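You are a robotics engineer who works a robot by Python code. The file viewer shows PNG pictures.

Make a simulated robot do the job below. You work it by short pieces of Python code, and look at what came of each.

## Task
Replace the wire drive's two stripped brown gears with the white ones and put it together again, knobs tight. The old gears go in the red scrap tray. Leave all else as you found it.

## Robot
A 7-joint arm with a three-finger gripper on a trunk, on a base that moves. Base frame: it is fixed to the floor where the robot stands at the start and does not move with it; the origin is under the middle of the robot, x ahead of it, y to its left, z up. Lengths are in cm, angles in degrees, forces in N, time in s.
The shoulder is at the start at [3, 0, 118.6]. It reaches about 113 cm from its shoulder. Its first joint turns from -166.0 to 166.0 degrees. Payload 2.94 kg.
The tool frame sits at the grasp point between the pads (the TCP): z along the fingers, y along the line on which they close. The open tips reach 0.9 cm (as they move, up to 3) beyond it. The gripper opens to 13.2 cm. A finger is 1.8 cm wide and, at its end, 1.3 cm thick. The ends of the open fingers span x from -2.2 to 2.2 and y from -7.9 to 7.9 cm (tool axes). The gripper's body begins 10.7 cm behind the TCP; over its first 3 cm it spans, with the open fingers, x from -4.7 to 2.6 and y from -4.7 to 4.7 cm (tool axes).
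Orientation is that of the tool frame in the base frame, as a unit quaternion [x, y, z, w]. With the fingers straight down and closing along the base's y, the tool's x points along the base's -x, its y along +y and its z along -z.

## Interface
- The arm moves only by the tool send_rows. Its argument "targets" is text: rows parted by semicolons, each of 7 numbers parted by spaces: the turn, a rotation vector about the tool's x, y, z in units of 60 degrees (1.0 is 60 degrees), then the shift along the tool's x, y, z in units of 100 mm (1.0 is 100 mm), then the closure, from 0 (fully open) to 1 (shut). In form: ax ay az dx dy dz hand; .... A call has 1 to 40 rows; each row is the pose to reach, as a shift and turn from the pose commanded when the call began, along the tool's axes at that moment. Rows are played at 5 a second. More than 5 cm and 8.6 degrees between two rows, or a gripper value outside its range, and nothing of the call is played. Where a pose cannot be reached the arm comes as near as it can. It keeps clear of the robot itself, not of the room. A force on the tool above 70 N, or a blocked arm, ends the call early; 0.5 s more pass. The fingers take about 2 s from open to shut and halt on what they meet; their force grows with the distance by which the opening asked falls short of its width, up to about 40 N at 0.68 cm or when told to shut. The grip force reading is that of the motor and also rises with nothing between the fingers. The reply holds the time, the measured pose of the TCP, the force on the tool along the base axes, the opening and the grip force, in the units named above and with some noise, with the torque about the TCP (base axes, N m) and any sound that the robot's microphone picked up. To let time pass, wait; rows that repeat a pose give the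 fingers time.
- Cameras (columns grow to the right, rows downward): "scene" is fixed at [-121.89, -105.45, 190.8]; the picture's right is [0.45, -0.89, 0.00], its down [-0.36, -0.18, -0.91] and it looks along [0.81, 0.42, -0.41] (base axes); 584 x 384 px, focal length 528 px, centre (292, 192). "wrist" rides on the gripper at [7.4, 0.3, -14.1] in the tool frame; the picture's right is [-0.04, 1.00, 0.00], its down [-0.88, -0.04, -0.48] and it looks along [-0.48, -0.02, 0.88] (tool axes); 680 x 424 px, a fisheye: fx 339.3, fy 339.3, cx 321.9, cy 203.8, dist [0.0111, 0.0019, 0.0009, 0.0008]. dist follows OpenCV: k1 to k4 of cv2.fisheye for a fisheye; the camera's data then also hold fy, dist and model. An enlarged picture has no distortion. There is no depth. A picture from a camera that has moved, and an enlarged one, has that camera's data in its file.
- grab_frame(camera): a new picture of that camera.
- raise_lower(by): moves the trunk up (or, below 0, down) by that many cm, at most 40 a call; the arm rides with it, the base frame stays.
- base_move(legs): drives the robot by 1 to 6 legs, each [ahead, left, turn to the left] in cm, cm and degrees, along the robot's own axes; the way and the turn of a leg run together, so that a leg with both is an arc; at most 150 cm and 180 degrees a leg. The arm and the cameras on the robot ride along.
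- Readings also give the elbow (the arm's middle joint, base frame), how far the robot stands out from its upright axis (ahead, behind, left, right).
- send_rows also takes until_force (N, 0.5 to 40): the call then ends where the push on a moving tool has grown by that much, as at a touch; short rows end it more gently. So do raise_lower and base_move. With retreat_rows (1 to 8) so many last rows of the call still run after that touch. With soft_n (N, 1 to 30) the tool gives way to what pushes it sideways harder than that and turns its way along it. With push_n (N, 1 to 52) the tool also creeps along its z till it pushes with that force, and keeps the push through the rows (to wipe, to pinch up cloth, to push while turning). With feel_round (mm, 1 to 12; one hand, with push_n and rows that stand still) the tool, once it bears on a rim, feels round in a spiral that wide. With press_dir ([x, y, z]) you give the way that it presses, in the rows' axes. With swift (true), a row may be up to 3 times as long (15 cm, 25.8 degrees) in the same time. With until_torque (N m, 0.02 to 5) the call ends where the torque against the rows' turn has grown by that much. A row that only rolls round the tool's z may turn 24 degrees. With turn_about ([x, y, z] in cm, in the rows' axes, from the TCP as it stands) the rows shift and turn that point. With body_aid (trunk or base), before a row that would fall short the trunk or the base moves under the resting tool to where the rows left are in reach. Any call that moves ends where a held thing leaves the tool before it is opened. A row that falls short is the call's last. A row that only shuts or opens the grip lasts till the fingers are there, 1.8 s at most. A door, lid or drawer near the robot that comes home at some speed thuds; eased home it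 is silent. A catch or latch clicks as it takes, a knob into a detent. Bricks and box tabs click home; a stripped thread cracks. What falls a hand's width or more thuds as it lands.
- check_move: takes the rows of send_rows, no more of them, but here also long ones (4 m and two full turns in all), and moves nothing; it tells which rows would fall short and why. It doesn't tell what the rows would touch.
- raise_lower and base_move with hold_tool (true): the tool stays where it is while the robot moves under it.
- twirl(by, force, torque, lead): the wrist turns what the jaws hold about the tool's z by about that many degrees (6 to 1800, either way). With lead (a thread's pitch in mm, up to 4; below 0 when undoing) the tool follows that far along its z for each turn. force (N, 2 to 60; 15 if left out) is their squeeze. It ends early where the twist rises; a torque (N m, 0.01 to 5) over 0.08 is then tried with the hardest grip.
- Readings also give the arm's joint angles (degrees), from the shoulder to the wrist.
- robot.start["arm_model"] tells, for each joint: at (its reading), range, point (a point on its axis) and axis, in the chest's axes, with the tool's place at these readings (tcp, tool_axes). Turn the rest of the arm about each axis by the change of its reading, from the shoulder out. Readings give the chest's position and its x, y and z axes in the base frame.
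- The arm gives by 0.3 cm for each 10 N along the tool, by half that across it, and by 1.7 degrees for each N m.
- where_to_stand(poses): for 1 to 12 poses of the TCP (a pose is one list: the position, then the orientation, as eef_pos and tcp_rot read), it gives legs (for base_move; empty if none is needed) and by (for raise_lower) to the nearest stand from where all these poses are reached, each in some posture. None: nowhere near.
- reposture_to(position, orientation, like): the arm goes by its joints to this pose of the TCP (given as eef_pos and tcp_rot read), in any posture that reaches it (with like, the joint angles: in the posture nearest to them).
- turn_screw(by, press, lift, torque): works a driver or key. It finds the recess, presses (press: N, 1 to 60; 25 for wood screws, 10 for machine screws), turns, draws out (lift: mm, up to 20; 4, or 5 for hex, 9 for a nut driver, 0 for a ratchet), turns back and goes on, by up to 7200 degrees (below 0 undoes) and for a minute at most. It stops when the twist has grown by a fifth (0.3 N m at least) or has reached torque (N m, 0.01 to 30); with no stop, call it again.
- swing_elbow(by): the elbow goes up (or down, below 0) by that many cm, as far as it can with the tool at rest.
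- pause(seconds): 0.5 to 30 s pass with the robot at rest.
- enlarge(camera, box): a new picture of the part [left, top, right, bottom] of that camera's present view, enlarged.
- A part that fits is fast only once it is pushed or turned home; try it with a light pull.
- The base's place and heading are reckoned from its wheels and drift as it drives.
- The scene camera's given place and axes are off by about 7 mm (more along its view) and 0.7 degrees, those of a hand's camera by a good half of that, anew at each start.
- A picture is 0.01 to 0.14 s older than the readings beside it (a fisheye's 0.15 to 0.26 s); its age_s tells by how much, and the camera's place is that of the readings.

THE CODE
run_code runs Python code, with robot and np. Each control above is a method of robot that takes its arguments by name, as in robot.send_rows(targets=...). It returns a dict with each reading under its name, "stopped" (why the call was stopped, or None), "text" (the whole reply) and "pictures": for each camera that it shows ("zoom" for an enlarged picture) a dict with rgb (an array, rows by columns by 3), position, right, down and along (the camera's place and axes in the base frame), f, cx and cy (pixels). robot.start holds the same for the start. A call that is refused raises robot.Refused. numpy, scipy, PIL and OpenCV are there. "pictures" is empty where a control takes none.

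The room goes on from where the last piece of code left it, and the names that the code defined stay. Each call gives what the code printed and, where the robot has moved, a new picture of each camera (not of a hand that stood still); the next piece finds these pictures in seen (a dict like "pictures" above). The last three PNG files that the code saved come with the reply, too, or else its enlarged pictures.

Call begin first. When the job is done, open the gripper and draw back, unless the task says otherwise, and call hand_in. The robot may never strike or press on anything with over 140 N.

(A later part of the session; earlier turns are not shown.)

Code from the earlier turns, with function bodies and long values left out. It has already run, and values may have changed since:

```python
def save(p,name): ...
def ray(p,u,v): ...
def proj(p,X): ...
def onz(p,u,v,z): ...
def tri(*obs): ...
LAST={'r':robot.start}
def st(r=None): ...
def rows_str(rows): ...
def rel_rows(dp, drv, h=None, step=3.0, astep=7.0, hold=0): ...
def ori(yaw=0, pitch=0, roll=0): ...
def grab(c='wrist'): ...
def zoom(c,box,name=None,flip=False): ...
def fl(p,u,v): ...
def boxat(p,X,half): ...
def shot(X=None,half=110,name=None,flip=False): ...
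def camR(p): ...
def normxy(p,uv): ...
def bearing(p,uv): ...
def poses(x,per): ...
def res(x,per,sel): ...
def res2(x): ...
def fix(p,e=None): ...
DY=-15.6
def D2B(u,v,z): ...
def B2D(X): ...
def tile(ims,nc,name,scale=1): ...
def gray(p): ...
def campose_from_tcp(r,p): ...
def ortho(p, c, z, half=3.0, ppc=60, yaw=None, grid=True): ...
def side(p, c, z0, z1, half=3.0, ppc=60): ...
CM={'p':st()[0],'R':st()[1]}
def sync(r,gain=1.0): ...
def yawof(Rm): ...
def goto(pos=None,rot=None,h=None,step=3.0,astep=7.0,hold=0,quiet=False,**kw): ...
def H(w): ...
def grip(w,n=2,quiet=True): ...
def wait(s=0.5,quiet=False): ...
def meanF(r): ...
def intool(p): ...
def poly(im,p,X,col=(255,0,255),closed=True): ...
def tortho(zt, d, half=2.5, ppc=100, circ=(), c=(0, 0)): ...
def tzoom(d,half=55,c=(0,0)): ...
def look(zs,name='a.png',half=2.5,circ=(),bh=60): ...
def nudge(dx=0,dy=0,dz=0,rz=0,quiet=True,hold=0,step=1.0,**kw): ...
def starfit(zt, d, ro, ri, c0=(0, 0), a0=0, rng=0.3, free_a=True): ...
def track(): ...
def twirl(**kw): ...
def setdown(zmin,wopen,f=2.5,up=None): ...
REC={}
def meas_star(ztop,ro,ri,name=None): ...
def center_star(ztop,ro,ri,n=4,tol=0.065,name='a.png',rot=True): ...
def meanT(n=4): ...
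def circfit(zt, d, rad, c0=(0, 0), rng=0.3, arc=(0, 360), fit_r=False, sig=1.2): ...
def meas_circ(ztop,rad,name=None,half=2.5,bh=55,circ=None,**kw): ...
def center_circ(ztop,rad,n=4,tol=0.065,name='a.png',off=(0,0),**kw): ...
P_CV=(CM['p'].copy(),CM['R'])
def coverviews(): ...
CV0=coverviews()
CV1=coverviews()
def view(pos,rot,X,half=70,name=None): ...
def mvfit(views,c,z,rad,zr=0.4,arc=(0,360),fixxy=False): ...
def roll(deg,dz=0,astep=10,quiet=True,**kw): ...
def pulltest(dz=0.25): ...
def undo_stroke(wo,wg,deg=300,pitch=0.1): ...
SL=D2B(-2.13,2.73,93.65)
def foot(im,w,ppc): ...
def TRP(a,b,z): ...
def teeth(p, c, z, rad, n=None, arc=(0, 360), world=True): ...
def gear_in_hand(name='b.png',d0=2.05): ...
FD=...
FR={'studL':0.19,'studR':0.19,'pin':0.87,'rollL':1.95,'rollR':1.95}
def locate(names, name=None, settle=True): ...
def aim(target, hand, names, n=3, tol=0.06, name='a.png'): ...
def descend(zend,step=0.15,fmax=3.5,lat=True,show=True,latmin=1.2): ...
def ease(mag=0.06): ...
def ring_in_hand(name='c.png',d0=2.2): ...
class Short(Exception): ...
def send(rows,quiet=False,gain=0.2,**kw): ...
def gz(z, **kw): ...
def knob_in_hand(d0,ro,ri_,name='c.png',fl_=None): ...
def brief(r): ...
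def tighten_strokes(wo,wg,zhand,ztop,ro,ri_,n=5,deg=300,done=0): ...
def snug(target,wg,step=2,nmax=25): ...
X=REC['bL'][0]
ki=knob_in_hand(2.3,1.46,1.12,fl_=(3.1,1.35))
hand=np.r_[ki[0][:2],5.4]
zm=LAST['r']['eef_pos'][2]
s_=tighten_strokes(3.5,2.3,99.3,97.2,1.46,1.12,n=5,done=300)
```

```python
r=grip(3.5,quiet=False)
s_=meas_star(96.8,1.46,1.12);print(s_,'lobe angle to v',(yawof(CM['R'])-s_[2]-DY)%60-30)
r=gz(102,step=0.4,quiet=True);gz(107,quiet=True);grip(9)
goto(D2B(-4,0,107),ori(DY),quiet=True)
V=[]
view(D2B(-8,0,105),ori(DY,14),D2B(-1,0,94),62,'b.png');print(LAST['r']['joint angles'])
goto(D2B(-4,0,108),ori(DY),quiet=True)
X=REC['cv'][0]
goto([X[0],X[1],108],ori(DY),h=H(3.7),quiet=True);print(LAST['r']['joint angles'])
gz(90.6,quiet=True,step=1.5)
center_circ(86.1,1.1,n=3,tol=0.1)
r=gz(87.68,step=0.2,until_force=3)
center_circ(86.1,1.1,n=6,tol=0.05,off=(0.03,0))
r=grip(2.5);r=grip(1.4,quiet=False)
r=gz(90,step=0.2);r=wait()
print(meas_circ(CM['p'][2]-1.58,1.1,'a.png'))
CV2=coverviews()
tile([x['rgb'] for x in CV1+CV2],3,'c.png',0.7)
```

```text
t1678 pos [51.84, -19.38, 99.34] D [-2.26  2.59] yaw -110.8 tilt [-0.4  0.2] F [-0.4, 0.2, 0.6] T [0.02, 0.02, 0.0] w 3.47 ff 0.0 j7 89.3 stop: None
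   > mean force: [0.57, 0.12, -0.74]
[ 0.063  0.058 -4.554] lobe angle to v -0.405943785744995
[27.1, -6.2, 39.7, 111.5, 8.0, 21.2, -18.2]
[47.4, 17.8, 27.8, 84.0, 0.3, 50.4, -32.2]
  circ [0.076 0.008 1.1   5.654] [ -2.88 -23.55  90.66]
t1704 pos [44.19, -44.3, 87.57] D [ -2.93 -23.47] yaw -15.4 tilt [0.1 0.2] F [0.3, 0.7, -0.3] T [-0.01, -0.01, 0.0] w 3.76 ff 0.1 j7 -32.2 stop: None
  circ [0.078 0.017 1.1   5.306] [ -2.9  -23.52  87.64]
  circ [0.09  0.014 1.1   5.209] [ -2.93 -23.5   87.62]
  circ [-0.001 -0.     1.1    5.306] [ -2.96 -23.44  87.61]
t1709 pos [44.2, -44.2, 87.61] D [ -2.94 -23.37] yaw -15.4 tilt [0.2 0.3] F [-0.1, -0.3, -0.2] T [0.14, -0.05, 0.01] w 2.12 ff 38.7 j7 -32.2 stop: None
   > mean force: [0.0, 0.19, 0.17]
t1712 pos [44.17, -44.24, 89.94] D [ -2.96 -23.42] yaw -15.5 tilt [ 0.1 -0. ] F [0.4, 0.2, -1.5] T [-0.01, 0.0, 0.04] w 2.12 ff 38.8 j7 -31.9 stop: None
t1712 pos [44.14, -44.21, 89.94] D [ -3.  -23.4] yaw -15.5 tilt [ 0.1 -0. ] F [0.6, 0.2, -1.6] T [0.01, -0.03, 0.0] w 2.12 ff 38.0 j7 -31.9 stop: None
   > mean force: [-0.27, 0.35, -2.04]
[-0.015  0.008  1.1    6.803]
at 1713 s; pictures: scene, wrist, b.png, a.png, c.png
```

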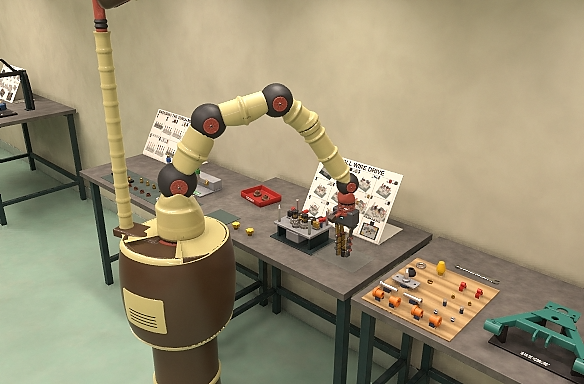

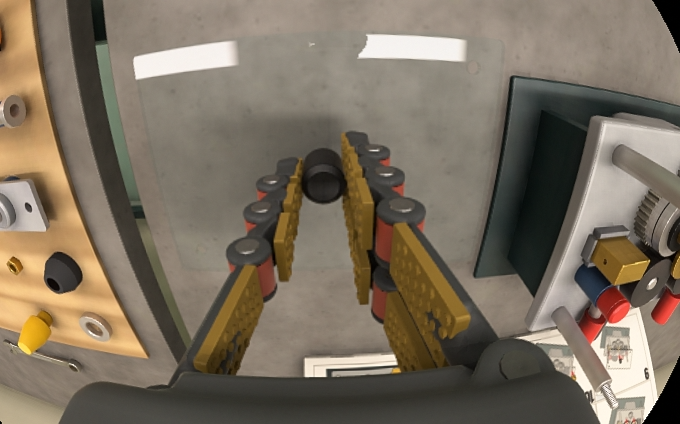

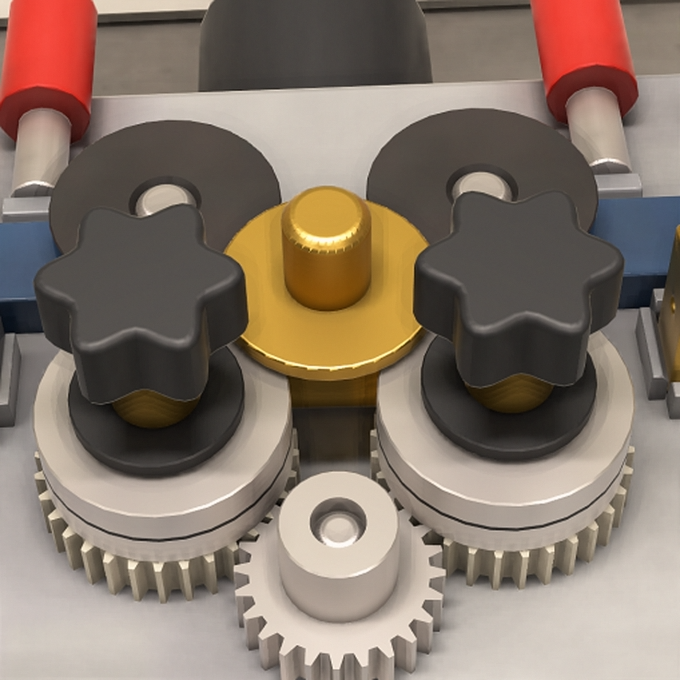

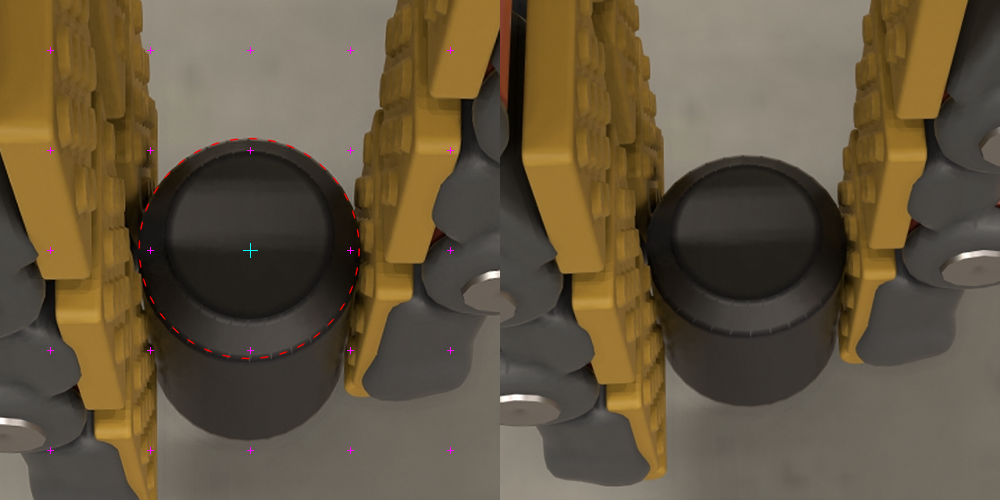

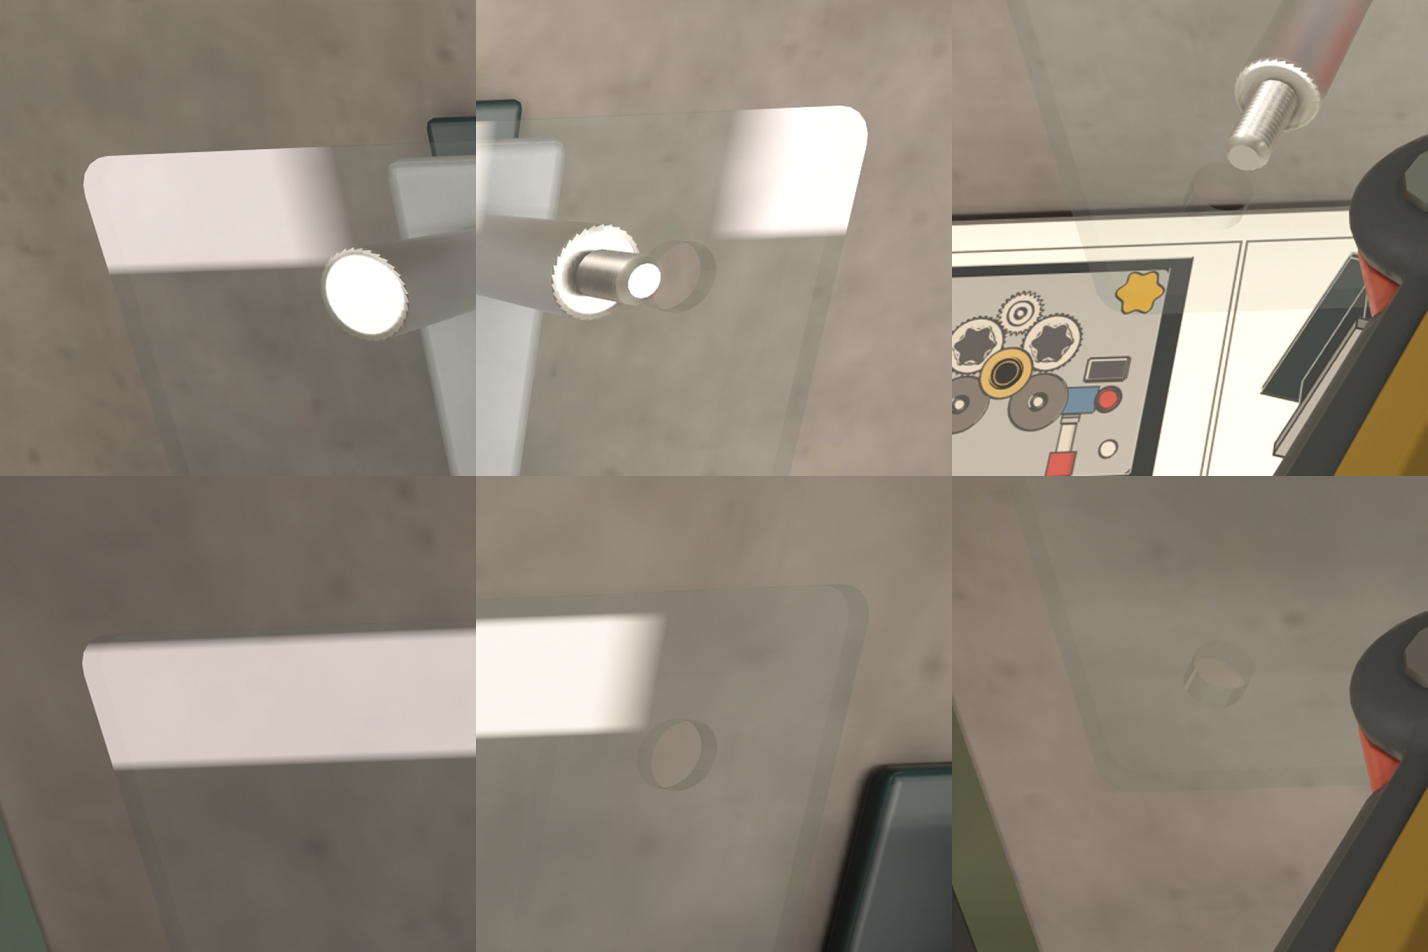

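```python
HL=circfit(intool(CV2[1]),3.65,0.41,c0=(5.5,8.2),rng=0.24,fit_r=True);HR=circfit(intool(CV2[2]),3.65,0.41,c0=(-5.5,-8.2),rng=0.24,fit_r=True);print(HL,HR)
gz(107,quiet=True)
goto(np.r_[P_CV[0][:2],107],ori(DY),step=2,quiet=True)
goto(np.r_[P_CV[0][:2],103.3],ori(DY),step=0.7,until_force=3)
def cover_err(name='a.png'):
    r=wait(0.5,True);sync(r,0.2)
    d=CM['p'][2]-98.85;cv=coverviews();ims=[];E=[]
    for p,Hh in ((cv[1],HL),(cv[2],HR)):
        zt=intool(p);f=circfit(zt,d,0.2,c0=Hh[:2],rng=0.24);E.append(f[:2]-Hh[:2]);print('  stud',f,'off',E[-1].round(3))
        ims+=[tortho(zt,d,1.2,150,(0.2,),c=f[:2]),tortho(zt,3.65,1.2,150,(0.41,),c=Hh[:2])]
    tile(ims,4,name)
    m=(E[0]+E[1])/2;a=HL[:2]-HR[:2];de=E[0]-E[1];rz=np.degrees((a[0]*de[1]-a[1]*de[0])/(a@a))
    print('  shift',m.round(3),'turn',round(rz,2),'stretch',round(de@a/np.linalg.norm(a),3));return m,rz
m,rz=cover_err()
```

```text
[5.646 8.238 0.379 4.165] [-5.447 -8.266  0.382  3.215]
t1719 pos [53.49, -22.64, 103.17] D [ 0.21 -0.11] yaw -15.5 tilt [ 0.1 -0. ] F [0.1, -0.3, -1.7] T [-0.01, 0.02, -0.04] w 2.12 ff 38.8 j7 -9.0 stop: None
  stud [ 5.684  8.377  0.2   14.23 ] off [0.038 0.139]
  stud [-5.273 -8.12   0.2    5.919] off [0.174 0.146]
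  shift [0.106 0.143] turn 0.31 stretch -0.082
at 1720 s; pictures: scene, wrist, a.png
```

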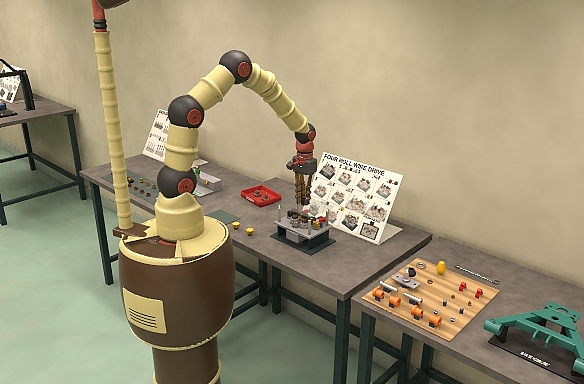

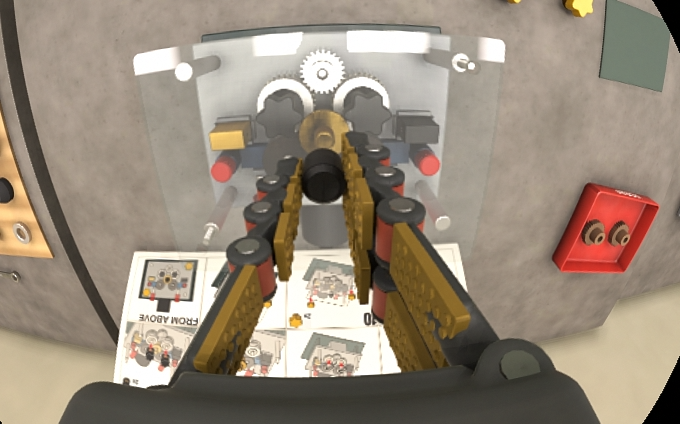

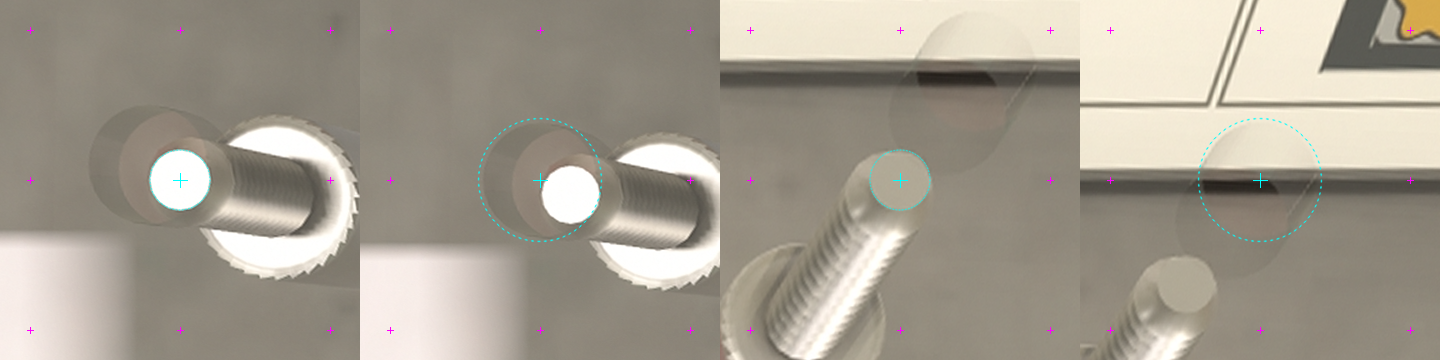

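```python
for k in range(4):
    nudge(m[0]*0.8,m[1]*0.8,rz=rz*0.7)
    m,rz=cover_err()
    if np.hypot(*m)<0.055 and abs(rz)<0.25: break
s_=descend(101.0,step=0.13,fmax=2.5,latmin=1.2);print(s_)
CV3=coverviews()
tile([x['rgb'] for x in CV0+CV3],3,'c.png',0.7)
```

```text
stud [ 5.681  8.14   0.2   14.058] off [ 0.035 -0.098]
  stud [-5.419 -8.239  0.2    5.766] off [0.028 0.027]
  shift [ 0.032 -0.035] turn -0.22 stretch -0.1
  z 103.09 103.15 [ 0.13 -0.13 -1.41] [0.01, -0.01, -0.03] 2.12
  z 102.97 103.06 [ 0.48  0.11 -1.63] [0.02, 0.0, 0.01] 2.12
  z 102.84 102.92 [-0.37  0.07 -1.34] [0.03, 0.01, -0.01] 2.12
  z 102.71 102.79 [ 0.16  0.39 -1.24] [0.0, -0.01, 0.01] 2.12
  z 102.6 102.74 [ 0.27  0.09 -1.72] [0.0, 0.01, 0.02] 2.12
  z 102.49 102.63 [ 0.16  0.02 -1.63] [0.01, 0.02, 0.01] 2.12
  z 102.37 102.46 [ 0.68 -0.34 -1.33] [0.0, -0.01, 0.03] 2.12
  z 102.24 102.28 [-0.09 -0.1  -1.82] [0.0, 0.01, 0.02] 2.12
  z 102.12 102.21 [ 0.   -0.26 -1.34] [0.0, 0.0, 0.03] 2.12
  z 101.99 101.95 [ 0.49 -0.36 -1.47] [-0.02, 0.03, 0.04] 2.12
  z 101.85 101.82 [-0.29  0.22 -1.56] [0.01, 0.02, 0.02] 2.12
  z 101.73 101.77 [-0.21 -0.33 -1.65] [0.04, 0.01, -0.03] 2.12
  z 101.6 101.67 [ 0.08  0.14 -1.27] [-0.03, -0.01, -0.02] 2.12
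  z 101.48 101.5 [-0.13 -0.02 -1.84] [0.01, 0.05, -0.02] 2.12
  z 101.35 101.42 [-0.27  0.27 -1.58] [-0.01, 0.04, 0.03] 2.12
  z 101.23 101.26 [0.26 0.27 0.97] [0.11, 0.03, 0.02] 2.12
  z 101.1 101.26 [-0.08  0.83  4.36] [0.18, 0.09, 0.0] 2.12
force
at 1736 s; pictures: scene, wrist, a.png, c.png
```

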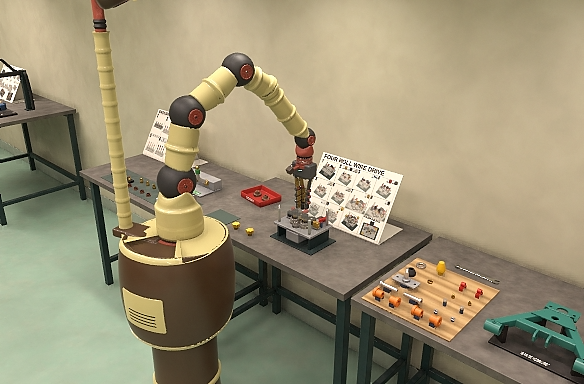

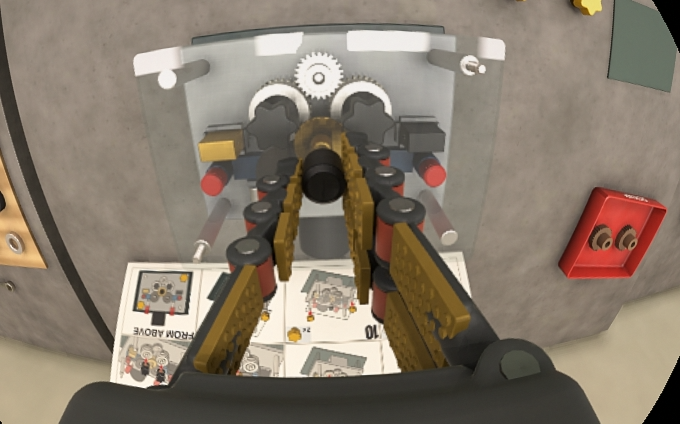

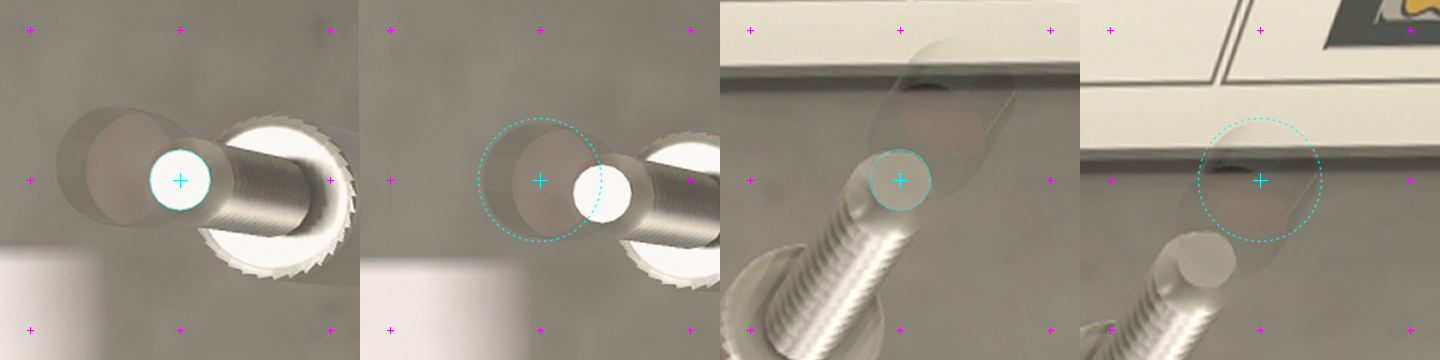

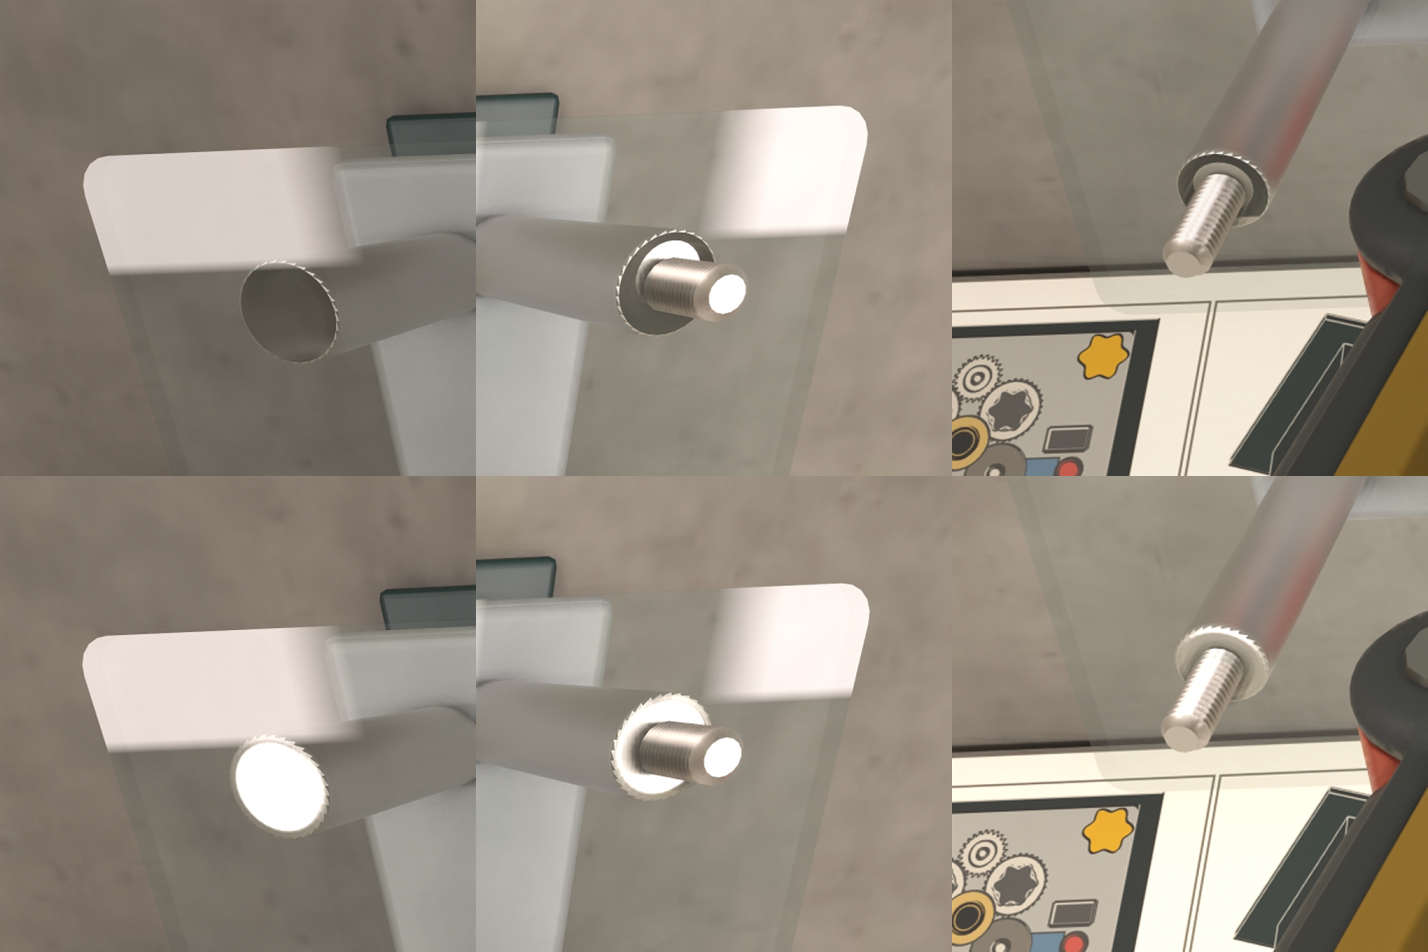

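```python
r=nudge(dz=-0.14,hold=1)
r=grip(3.7,quiet=False)
r=gz(104,step=0.4,quiet=True);gz(107,quiet=True)
def mark(name,guess,rad,fit_r=True):
    t=CM['R'].inv().apply(guess-CM['p'])
    zt,z=tzoom(t[2],int(18+rad*20),t[:2]);f=circfit(zt,t[2],rad,c0=t[:2],rng=0.27,fit_r=fit_r)
    FD[name]=CM['p']+CM['R'].apply([f[0],f[1],t[2]]);FR[name]=f[2];print(name,B2D(FD[name]).round(2),f)
    return tortho(zt,t[2],rad+0.6,int(200/(rad+0.6)),(f[2],),c=f[:2])
goto(D2B(-5.5,8.2,107),ori(60),quiet=True)
goto(D2B(-5.55,8.2,103.7),ori(120),until_force=4,step=1);sync(wait(0.5,True),0.3)
ims=[mark('ysL',D2B(-5.5,8.2,98.85),0.2),mark('capL',D2B(2.1,7.5,94.85),0.62),mark('pinY',FD['pin'],0.87)]
WL=grab()
gz(107,quiet=True)
goto(D2B(5.4,-8.2,107),ori(120),quiet=True)
goto(D2B(5.4,-8.2,103.7),ori(120),until_force=4,step=1);sync(wait(0.5,True),0.3)
ims+=[mark('ysR',D2B(5.45,-8.2,98.85),0.2),mark('axR',D2B(2.02,-2.66,93.8),0.3),mark('hdl',D2B(-0.03,0,99.8),1.1)]
tile(ims,3,'a.png');save(WL,'b.png')
```

```text
t1738 pos [53.48, -22.4, 101.29] D [0.13 0.12] yaw -16.0 tilt [0.  0.2] F [-0.2, 0.4, -0.5] T [-0.02, 0.01, -0.01] w 3.7 ff 0.0 j7 -8.7 stop: None
   > mean force: [-0.02, -0.09, 0.19]
t1747 pos [50.16, -13.11, 103.49] D [-5.56  8.18] yaw 120.1 tilt [0.1 0.1] F [0.8, -1.3, -0.2] T [0.02, -0.01, -0.05] w 3.7 ff 0.1 j7 -135.9 stop: None
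ysL [-5.54  8.34 98.85] [-0.096 -0.116  0.198  9.216]
capL [ 2.1   7.68 94.85] [ 5.831 -4.978  0.631  8.155]
pinY [-4.28  0.15 93.8 ] [ 6.532  4.866  0.879 12.916]
t1752 pos [56.4, -31.79, 103.73] D [ 5.47 -8.14] yaw 119.8 tilt [0. 0.] F [-0.2, -0.3, -0.1] T [0.03, -0.01, -0.01] w 3.7 ff 0.0 j7 -150.9 stop: None
ysR [ 5.28 -8.24 98.85] [-0.055  0.154  0.199 13.715]
axR [ 1.95 -2.89 93.8 ] [-6.179 -1.341  0.382  9.807]
hdl [-0.33  0.14 99.8 ] [-9.927 -1.9    1.179  4.684]
at 1753 s; pictures: scene, wrist, a.png, b.png
```

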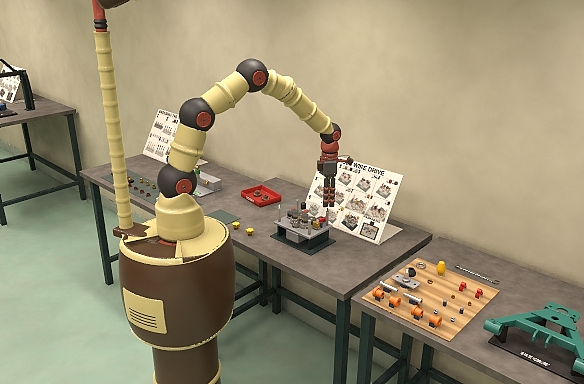

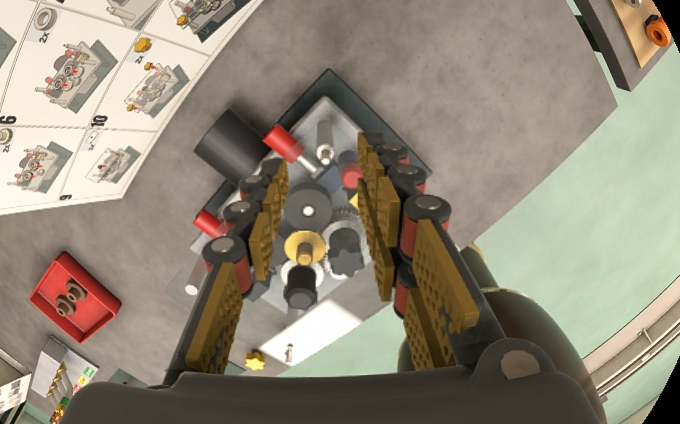

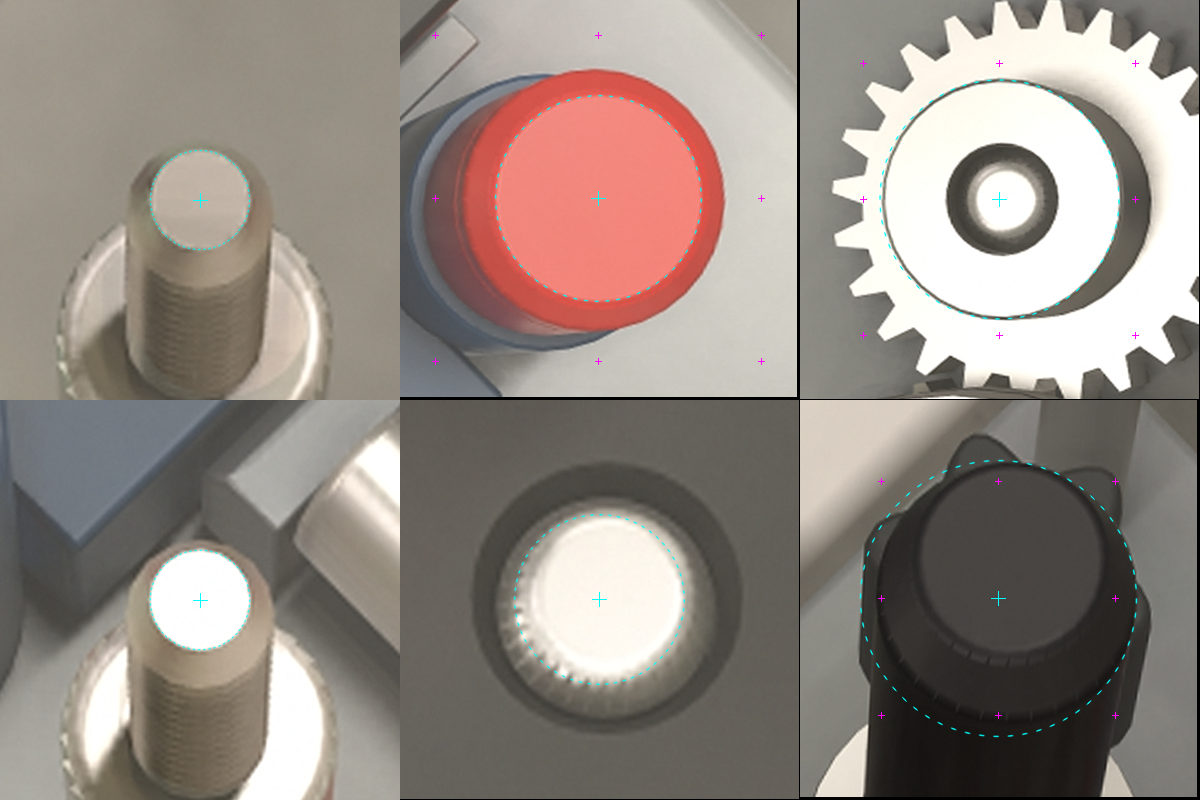

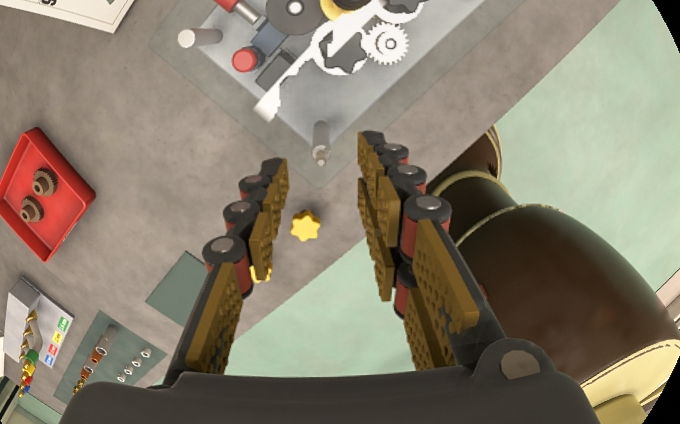

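```python
goto(D2B(5.33,-8.2,103.7),ori(DY));sync(wait(0.5,True),0.3)
ims=[mark('ysR',D2B(5.4,-8.2,98.85),0.2),mark('capR',D2B(2.0,-7.46,94.85),0.63),mark('rollY',FD['rollR'],1.95)]
tile(ims,3,'b.png')
gz(108,quiet=True)
X=REC['yR'][0]
goto([X[0],X[1],108],ori(DY),h=H(4.5),quiet=True);print(LAST['r']['joint angles'])
gz(90.6,quiet=True,step=1.5)
center_star(86.35,1.66,1.28,n=3,tol=0.1)
r=gz(88.0,step=0.2,until_force=3)
center_star(86.35,1.66,1.28,n=6,tol=0.055)
r=grip(3.5);r=grip(2.7,quiet=False)
r=gz(90.5,step=0.2);r=wait()
ki=knob_in_hand(1.65,1.66,1.28)
```

```text
t1757 pos [56.3, -31.68, 103.73] D [ 5.34 -8.06] yaw -15.4 tilt [-0.2  0. ] F [0.4, 0.1, 0.9] T [0.03, -0.02, 0.0] w 3.7 ff 0.1 j7 -15.3 stop: None
ysR [ 5.31 -8.26 98.85] [ 0.02  -0.119  0.197  5.91 ]
capR [ 1.97 -7.53 94.85] [3.351 0.614 0.629 7.264]
rollY [ 1.94 -2.78 93.75] [3.369 5.366 1.934 5.897]
[-9.0, -2.2, 34.2, 106.3, -0.2, 41.3, 24.4]
  star [-0.11  -0.126  0.37 ] [-13.06  27.18  90.61]
  star [-0.032 -0.097  0.329] [-13.01  27.1   90.57]
  star [0.041 0.025 0.31 ] [-12.98  27.04  90.54]
t1775 pos [48.0, 7.03, 88.02] D [-13.06  26.99] yaw -15.3 tilt [ 0.1 -0.1] F [1.5, 0.3, 0.6] T [0.01, -0.01, -0.03] w 4.54 ff 0.0 j7 24.5 stop: None
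  star [0.01  0.109 0.358] [-13.01  27.02  88.01]
  star [0.006 0.109 0.362] [-13.03  27.06  88.02]
  star [0.024 0.018 0.305] [-13.01  27.11  87.98]
t1780 pos [48.09, 7.1, 87.91] D [-12.99  27.08] yaw -15.5 tilt [-0.1 -0.5] F [0.1, 0.1, 0.9] T [0.01, -0.01, 0.01] w 3.21 ff 22.2 j7 25.6 stop: None
   > mean force: [0.11, -0.42, 0.2]
t1783 pos [47.99, 7.0, 90.51] D [-13.06  26.96] yaw -15.5 tilt [-0.  -0.2] F [0.0, -0.1, 0.0] T [0.0, 0.02, 0.02] w 3.21 ff 21.2 j7 25.2 stop: None
t1783 pos [48.0, 7.02, 90.49] D [-13.06  26.98] yaw -15.6 tilt [-0.1 -0.5] F [0.7, -0.2, 0.2] T [0.0, -0.02, -0.03] w 3.21 ff 21.4 j7 25.3 stop: None
   > mean force: [0.46, 0.2, -0.64]
knob [0.049 0.016 0.02 ] flange None
at 1783 s; pictures: scene, wrist, b.png, a.png, c.png
```

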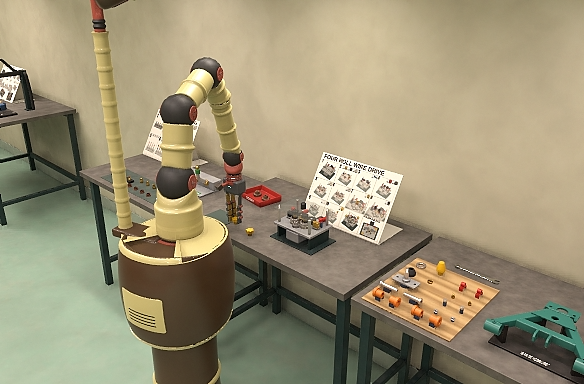

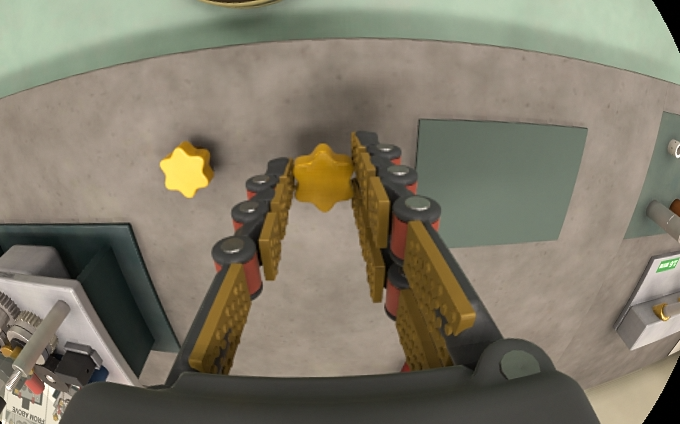

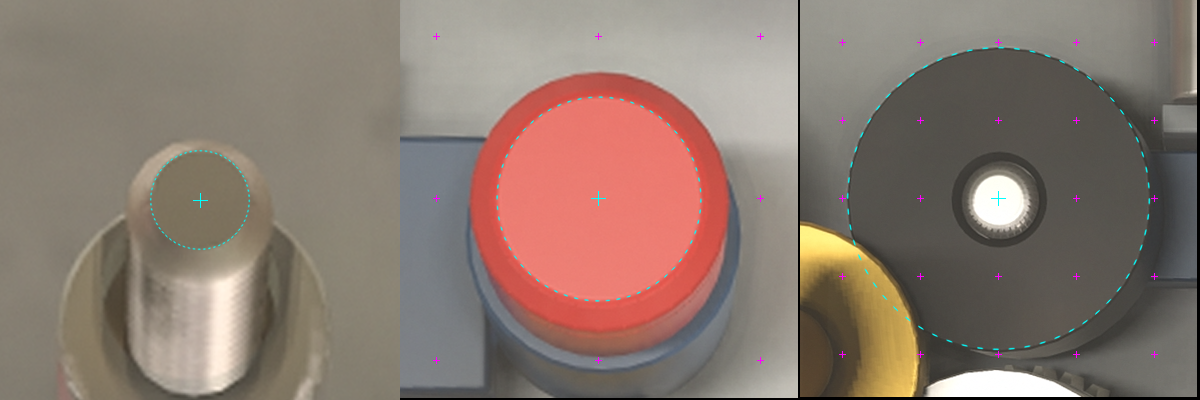

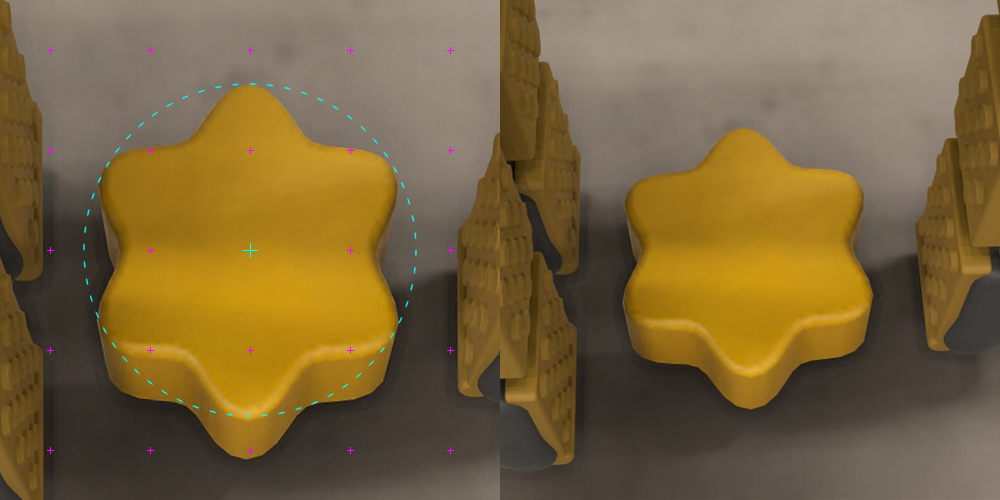

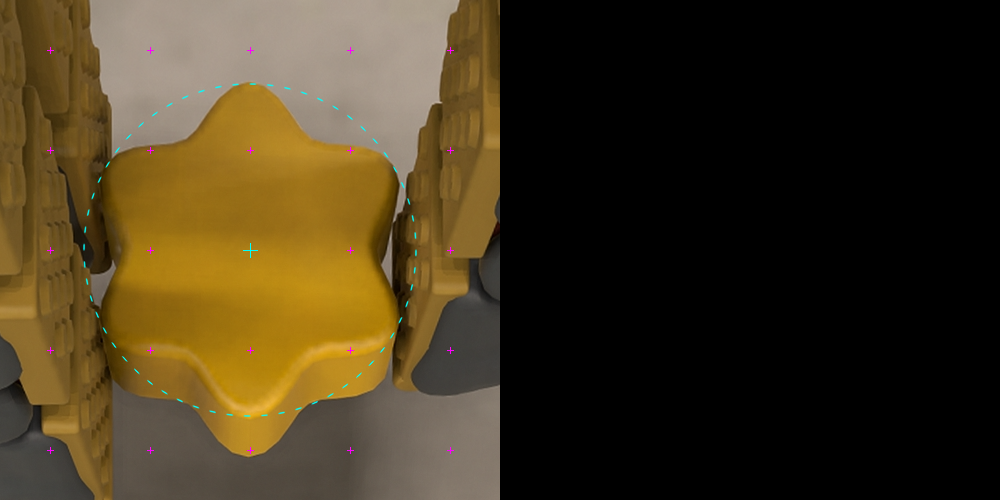

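```python
gz(109,quiet=True)
goto(D2B(5.33,-8.23,109),ori(DY),quiet=True)
goto(D2B(5.33,-8.23,103.7),ori(DY),until_force=4,step=1)
hand=np.r_[ki[0][:2],4.25]
aim(FD['ysR'],hand,['capR'],n=5,tol=0.05,name='b.png')
s_=descend(101.9,step=0.12,fmax=3.2,latmin=1.2);print(s_)
zm=LAST['r']['eef_pos'][2]
assert s_=='force' and zm<102.62,zm
for k in range(3):
    r=roll(50,dz=0.012,astep=10,until_torque=0.15);stp=r['stopped'];r=wait(0.5,True)
    print(round(yawof(CM['R'])),r['eef_pos'],meanF(r),r['torque'])
    if stp: break
nudge(dz=-0.2)
print(pulltest())
```

```text
t1793 pos [56.19, -31.97, 103.71] D [ 5.32 -8.37] yaw -15.5 tilt [-0.1  0. ] F [0.0, 0.4, -0.1] T [0.0, -0.02, 0.04] w 3.21 ff 21.5 j7 -15.6 stop: None
    capR [  5.23  -8.31 103.7 ] 6.891
  aim error [0.135 0.003] cmd [  5.33  -8.28 103.7 ]
    capR [  5.38  -8.24 103.69] 7.09
  aim error [-0.031 -0.029] cmd [  5.4   -8.25 103.69]
  z 103.57 103.6 [-0.17  0.2  -0.2 ] [-0.01, -0.01, 0.02] 3.21
  z 103.45 103.41 [-0.2   0.06 -0.23] [-0.01, -0.01, 0.0] 3.21
  z 103.33 103.36 [ 0.15 -0.32 -0.1 ] [-0.02, -0.05, 0.05] 3.21
  z 103.21 103.18 [-0.02  0.25 -0.06] [0.0, -0.03, 0.01] 3.21
  z 103.09 103.1 [-0.12 -0.48  0.07] [0.01, 0.05, 0.01] 3.21
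  z 102.98 103.05 [ 0.04  0.37 -0.33] [-0.03, -0.02, 0.0] 3.21
  z 102.85 102.75 [-1.18  0.22 -0.25] [0.0, 0.04, -0.03] 3.21
     eased [-0.55 -0.19 -0.36]
  z 102.73 102.77 [-0.14 -0.06 -0.29] [0.01, 0.03, 0.02] 3.21
  z 102.61 102.63 [ 0.07 -0.02  0.18] [-0.01, 0.01, 0.03] 3.21
  z 102.49 102.48 [ 1.36 -0.83 -1.21] [-0.02, -0.07, -0.03] 3.21
     eased [-1.11  0.39 -0.38]
  z 102.37 102.47 [-1.35  2.17  1.96] [0.02, 0.01, -0.04] 3.21
     eased [-0.57  3.24  2.23]
  z 102.25 102.47 [-1.89  0.23  4.02] [0.02, 0.09, -0.01] 3.21
     eased [-2.41 -0.39  3.85]
force
-66 [56.13, -31.86, 102.46] [-2.45 -0.45  3.55] [-0.02, 0.0, 0.02]
-116 [56.16, -31.81, 102.43] [-4.43  2.4   6.98] [0.01, 0.06, -0.01]
-166 [56.17, -31.75, 102.4] [-3.02  2.06  4.69] [0.09, 0.09, 0.04]
  pull 0.4 -4.7 on
False
at 1817 s; pictures: scene, wrist, b.png
```

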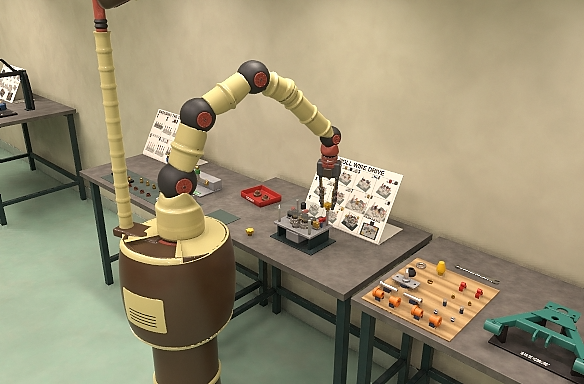

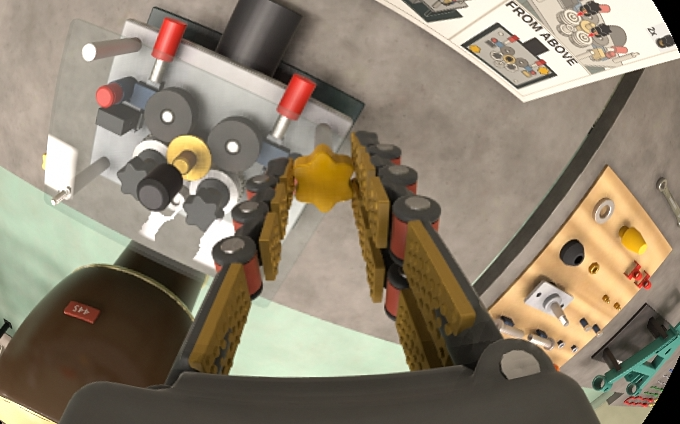

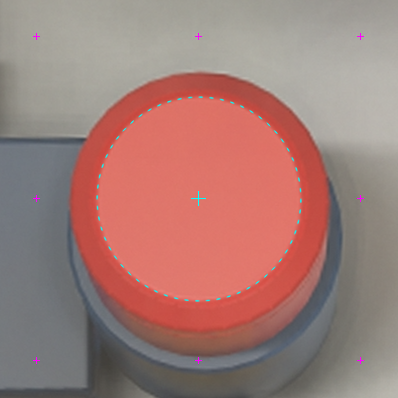

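```python
s_=tighten_strokes(4.1,2.7,102.15,100.8,1.66,1.28,n=5,deg=240,done=150);print(s_)
def finish(wo,wg,ztop,ro,ri_,back=180):
    grip(wo)
    r=roll(-back,astep=15,until_torque=0.15);assert not r['stopped']
    center_star(ztop,ro,ri_,n=3,tol=0.08,rot=False)
    grip(wg)
    for k in range(int(back/10)):
        r=roll(10,dz=0.003,astep=1.5,until_torque=0.15);T=np.mean([r['torque'][2],robot.pause(seconds=0.5)['torque'][2]])
        print('  yaw %.1f T %.3f'%(yawof(st(r)[1]),T))
        if r['stopped'] or abs(T)>0.13: return 'rise'
if s_!='rise' and s_!='hit': s_=finish(4.1,2.7,100.43,1.66,1.28);print(s_)
```

```text
star [-0.056  0.011 -0.442] [  5.31  -8.25 102.07]
t1832 pos [56.16, -31.81, 102.04] D [ 5.24 -8.22] yaw -165.9 tilt [ 0.1 -0.1] F [0.1, 3.0, -0.3] T [-0.02, -0.01, 0.03] w 3.18 ff 18.2 j7 134.8 stop: None
  star [-0.1   -0.032 -0.185] [  5.31  -8.29 102.18]
  star [-0.027 -0.029 -0.381] [  5.31  -8.25 102.14]
t1847 pos [56.23, -31.74, 102.17] D [ 5.29 -8.14] yaw -165.6 tilt [ 0.2 -0.1] F [-2.0, 0.8, -0.2] T [-0.07, -0.04, 0.03] w 3.15 ff 17.8 j7 134.8 stop: None
  star [ 0.066  0.012 -0.209] [  5.34  -8.19 102.15]
t1861 pos [56.14, -31.7, 102.15] D [ 5.2  -8.12] yaw -165.7 tilt [0. 0.] F [-2.8, -0.5, 1.1] T [-0.11, 0.08, 0.06] w 3.18 ff 19.4 j7 134.7 stop: None
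  star [ 0.076 -0.072 -0.434] [  5.32  -8.18 102.17]
  star [-0.025 -0.072 -0.484] [  5.34  -8.28 102.2 ]
t1877 pos [56.31, -31.85, 102.05] D [ 5.4  -8.22] yaw -165.6 tilt [-0.   0.3] F [-2.2, 0.5, 0.7] T [0.19, 0.09, 0.03] w 3.13 ff 18.7 j7 134.4 stop: None
  star [-0.025  0.025 -0.583] [  5.35  -8.33 102.16]
t1892 pos [56.27, -31.84, 102.15] D [ 5.36 -8.22] yaw -165.9 tilt [-0.   0.3] F [-4.8, 2.7, 3.5] T [0.19, 0.07, 0.01] w 3.16 ff 22.2 j7 134.4 stop: None
1350.0
  star [0.144 0.086 0.423] [  5.42  -8.31 102.11]
  star [-0.013 -0.032 -0.043] [  5.25  -8.27 102.06]
  yaw 4.5 T 0.025
  yaw -5.7 T 0.010
  yaw -15.5 T 0.015
  yaw -25.7 T 0.020
  yaw -35.4 T 0.040
  yaw -45.9 T 0.025
  yaw -55.5 T 0.035
  yaw -65.7 T 0.055
  yaw -75.5 T 0.095
  yaw -85.2 T 0.085
  yaw -95.6 T 0.105
  yaw -105.5 T 0.150
rise
at 1927 s; pictures: scene, wrist, a.png
```

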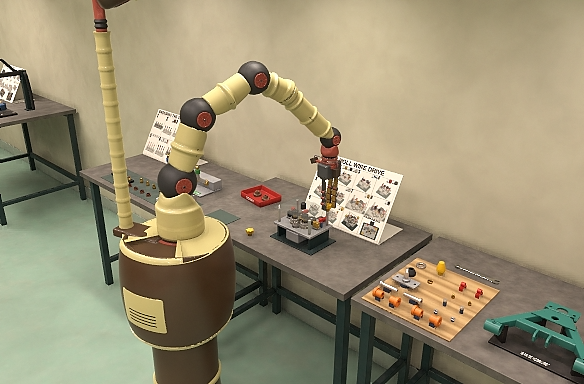

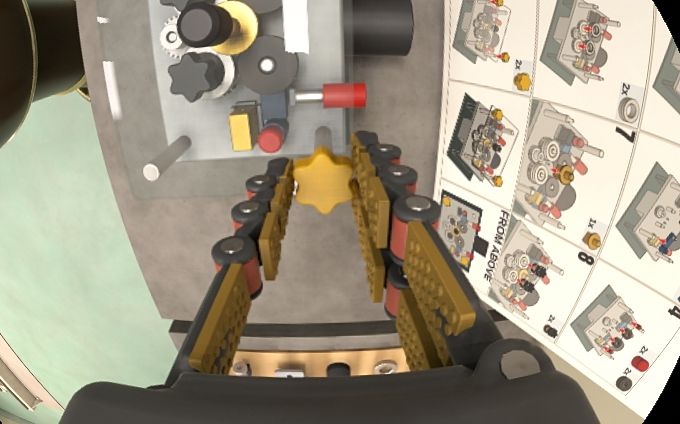

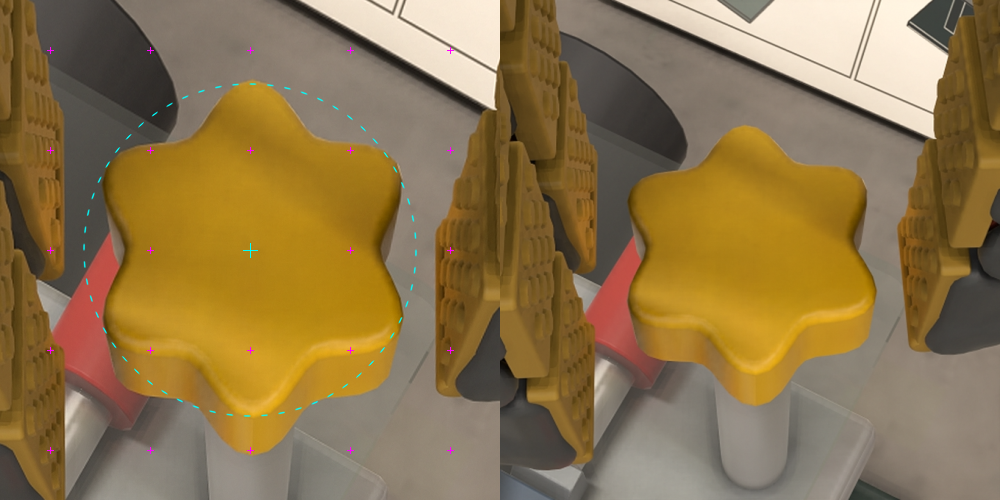

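```python
print(snug(0.3,2.5,step=2,nmax=22))
print(meas_star(100.4,1.66,1.28,'a.png'))
```

```text
yaw -107.4 T 0.133 [1.5, 2.1, 0.7] 3.19 []
  yaw -109.3 T 0.117 [1.8, 1.5, 0.1] 3.19 []
  yaw -111.2 T 0.133 [1.5, 1.3, 0.3] 3.19 []
  yaw -113.2 T 0.130 [2.2, 3.1, 0.2] 3.19 []
  yaw -115.5 T 0.140 [1.1, 3.3, 0.4] 3.19 []
  yaw -117.2 T 0.143 [2.3, 1.6, -0.1] 3.19 []
  yaw -119.2 T 0.137 [1.2, 3.0, 0.7] 3.19 []
  yaw -120.9 T 0.137 [0.6, 2.7, -0.6] 3.19 []
  yaw -123.4 T 0.117 [0.7, 2.0, 0.0] 3.19 []
  yaw -125.2 T 0.117 [0.5, 2.0, -0.4] 3.19 []
  yaw -127.0 T 0.153 [0.0, 3.0, -0.2] 3.19 []
  yaw -129.1 T 0.150 [1.9, 3.7, 0.2] 3.19 []
  yaw -131.3 T 0.143 [1.2, 3.8, 0.1] 3.19 []
  yaw -133.2 T 0.133 [4.0, 2.4, 0.2] 3.19 []
  yaw -135.0 T 0.160 [3.5, 2.3, 0.4] 3.19 []
  yaw -137.2 T 0.160 [2.1, -0.1, -1.0] 3.19 []
  yaw -139.1 T 0.167 [4.2, -0.8, 0.7] 3.19 []
  yaw -141.0 T 0.160 [2.4, 2.1, -0.6] 3.19 []
  yaw -143.3 T 0.160 [2.4, 2.0, 0.8] 3.19 []
  yaw -145.1 T 0.180 [1.5, 2.3, 0.5] 3.19 []
  yaw -147.1 T 0.143 [1.2, 2.5, 0.0] 3.19 []
  yaw -149.1 T 0.197 [1.7, 3.3, -0.7] 3.19 []
None
[-0.113  0.025 -2.211]
at 1960 s; pictures: scene, wrist, a.png
```

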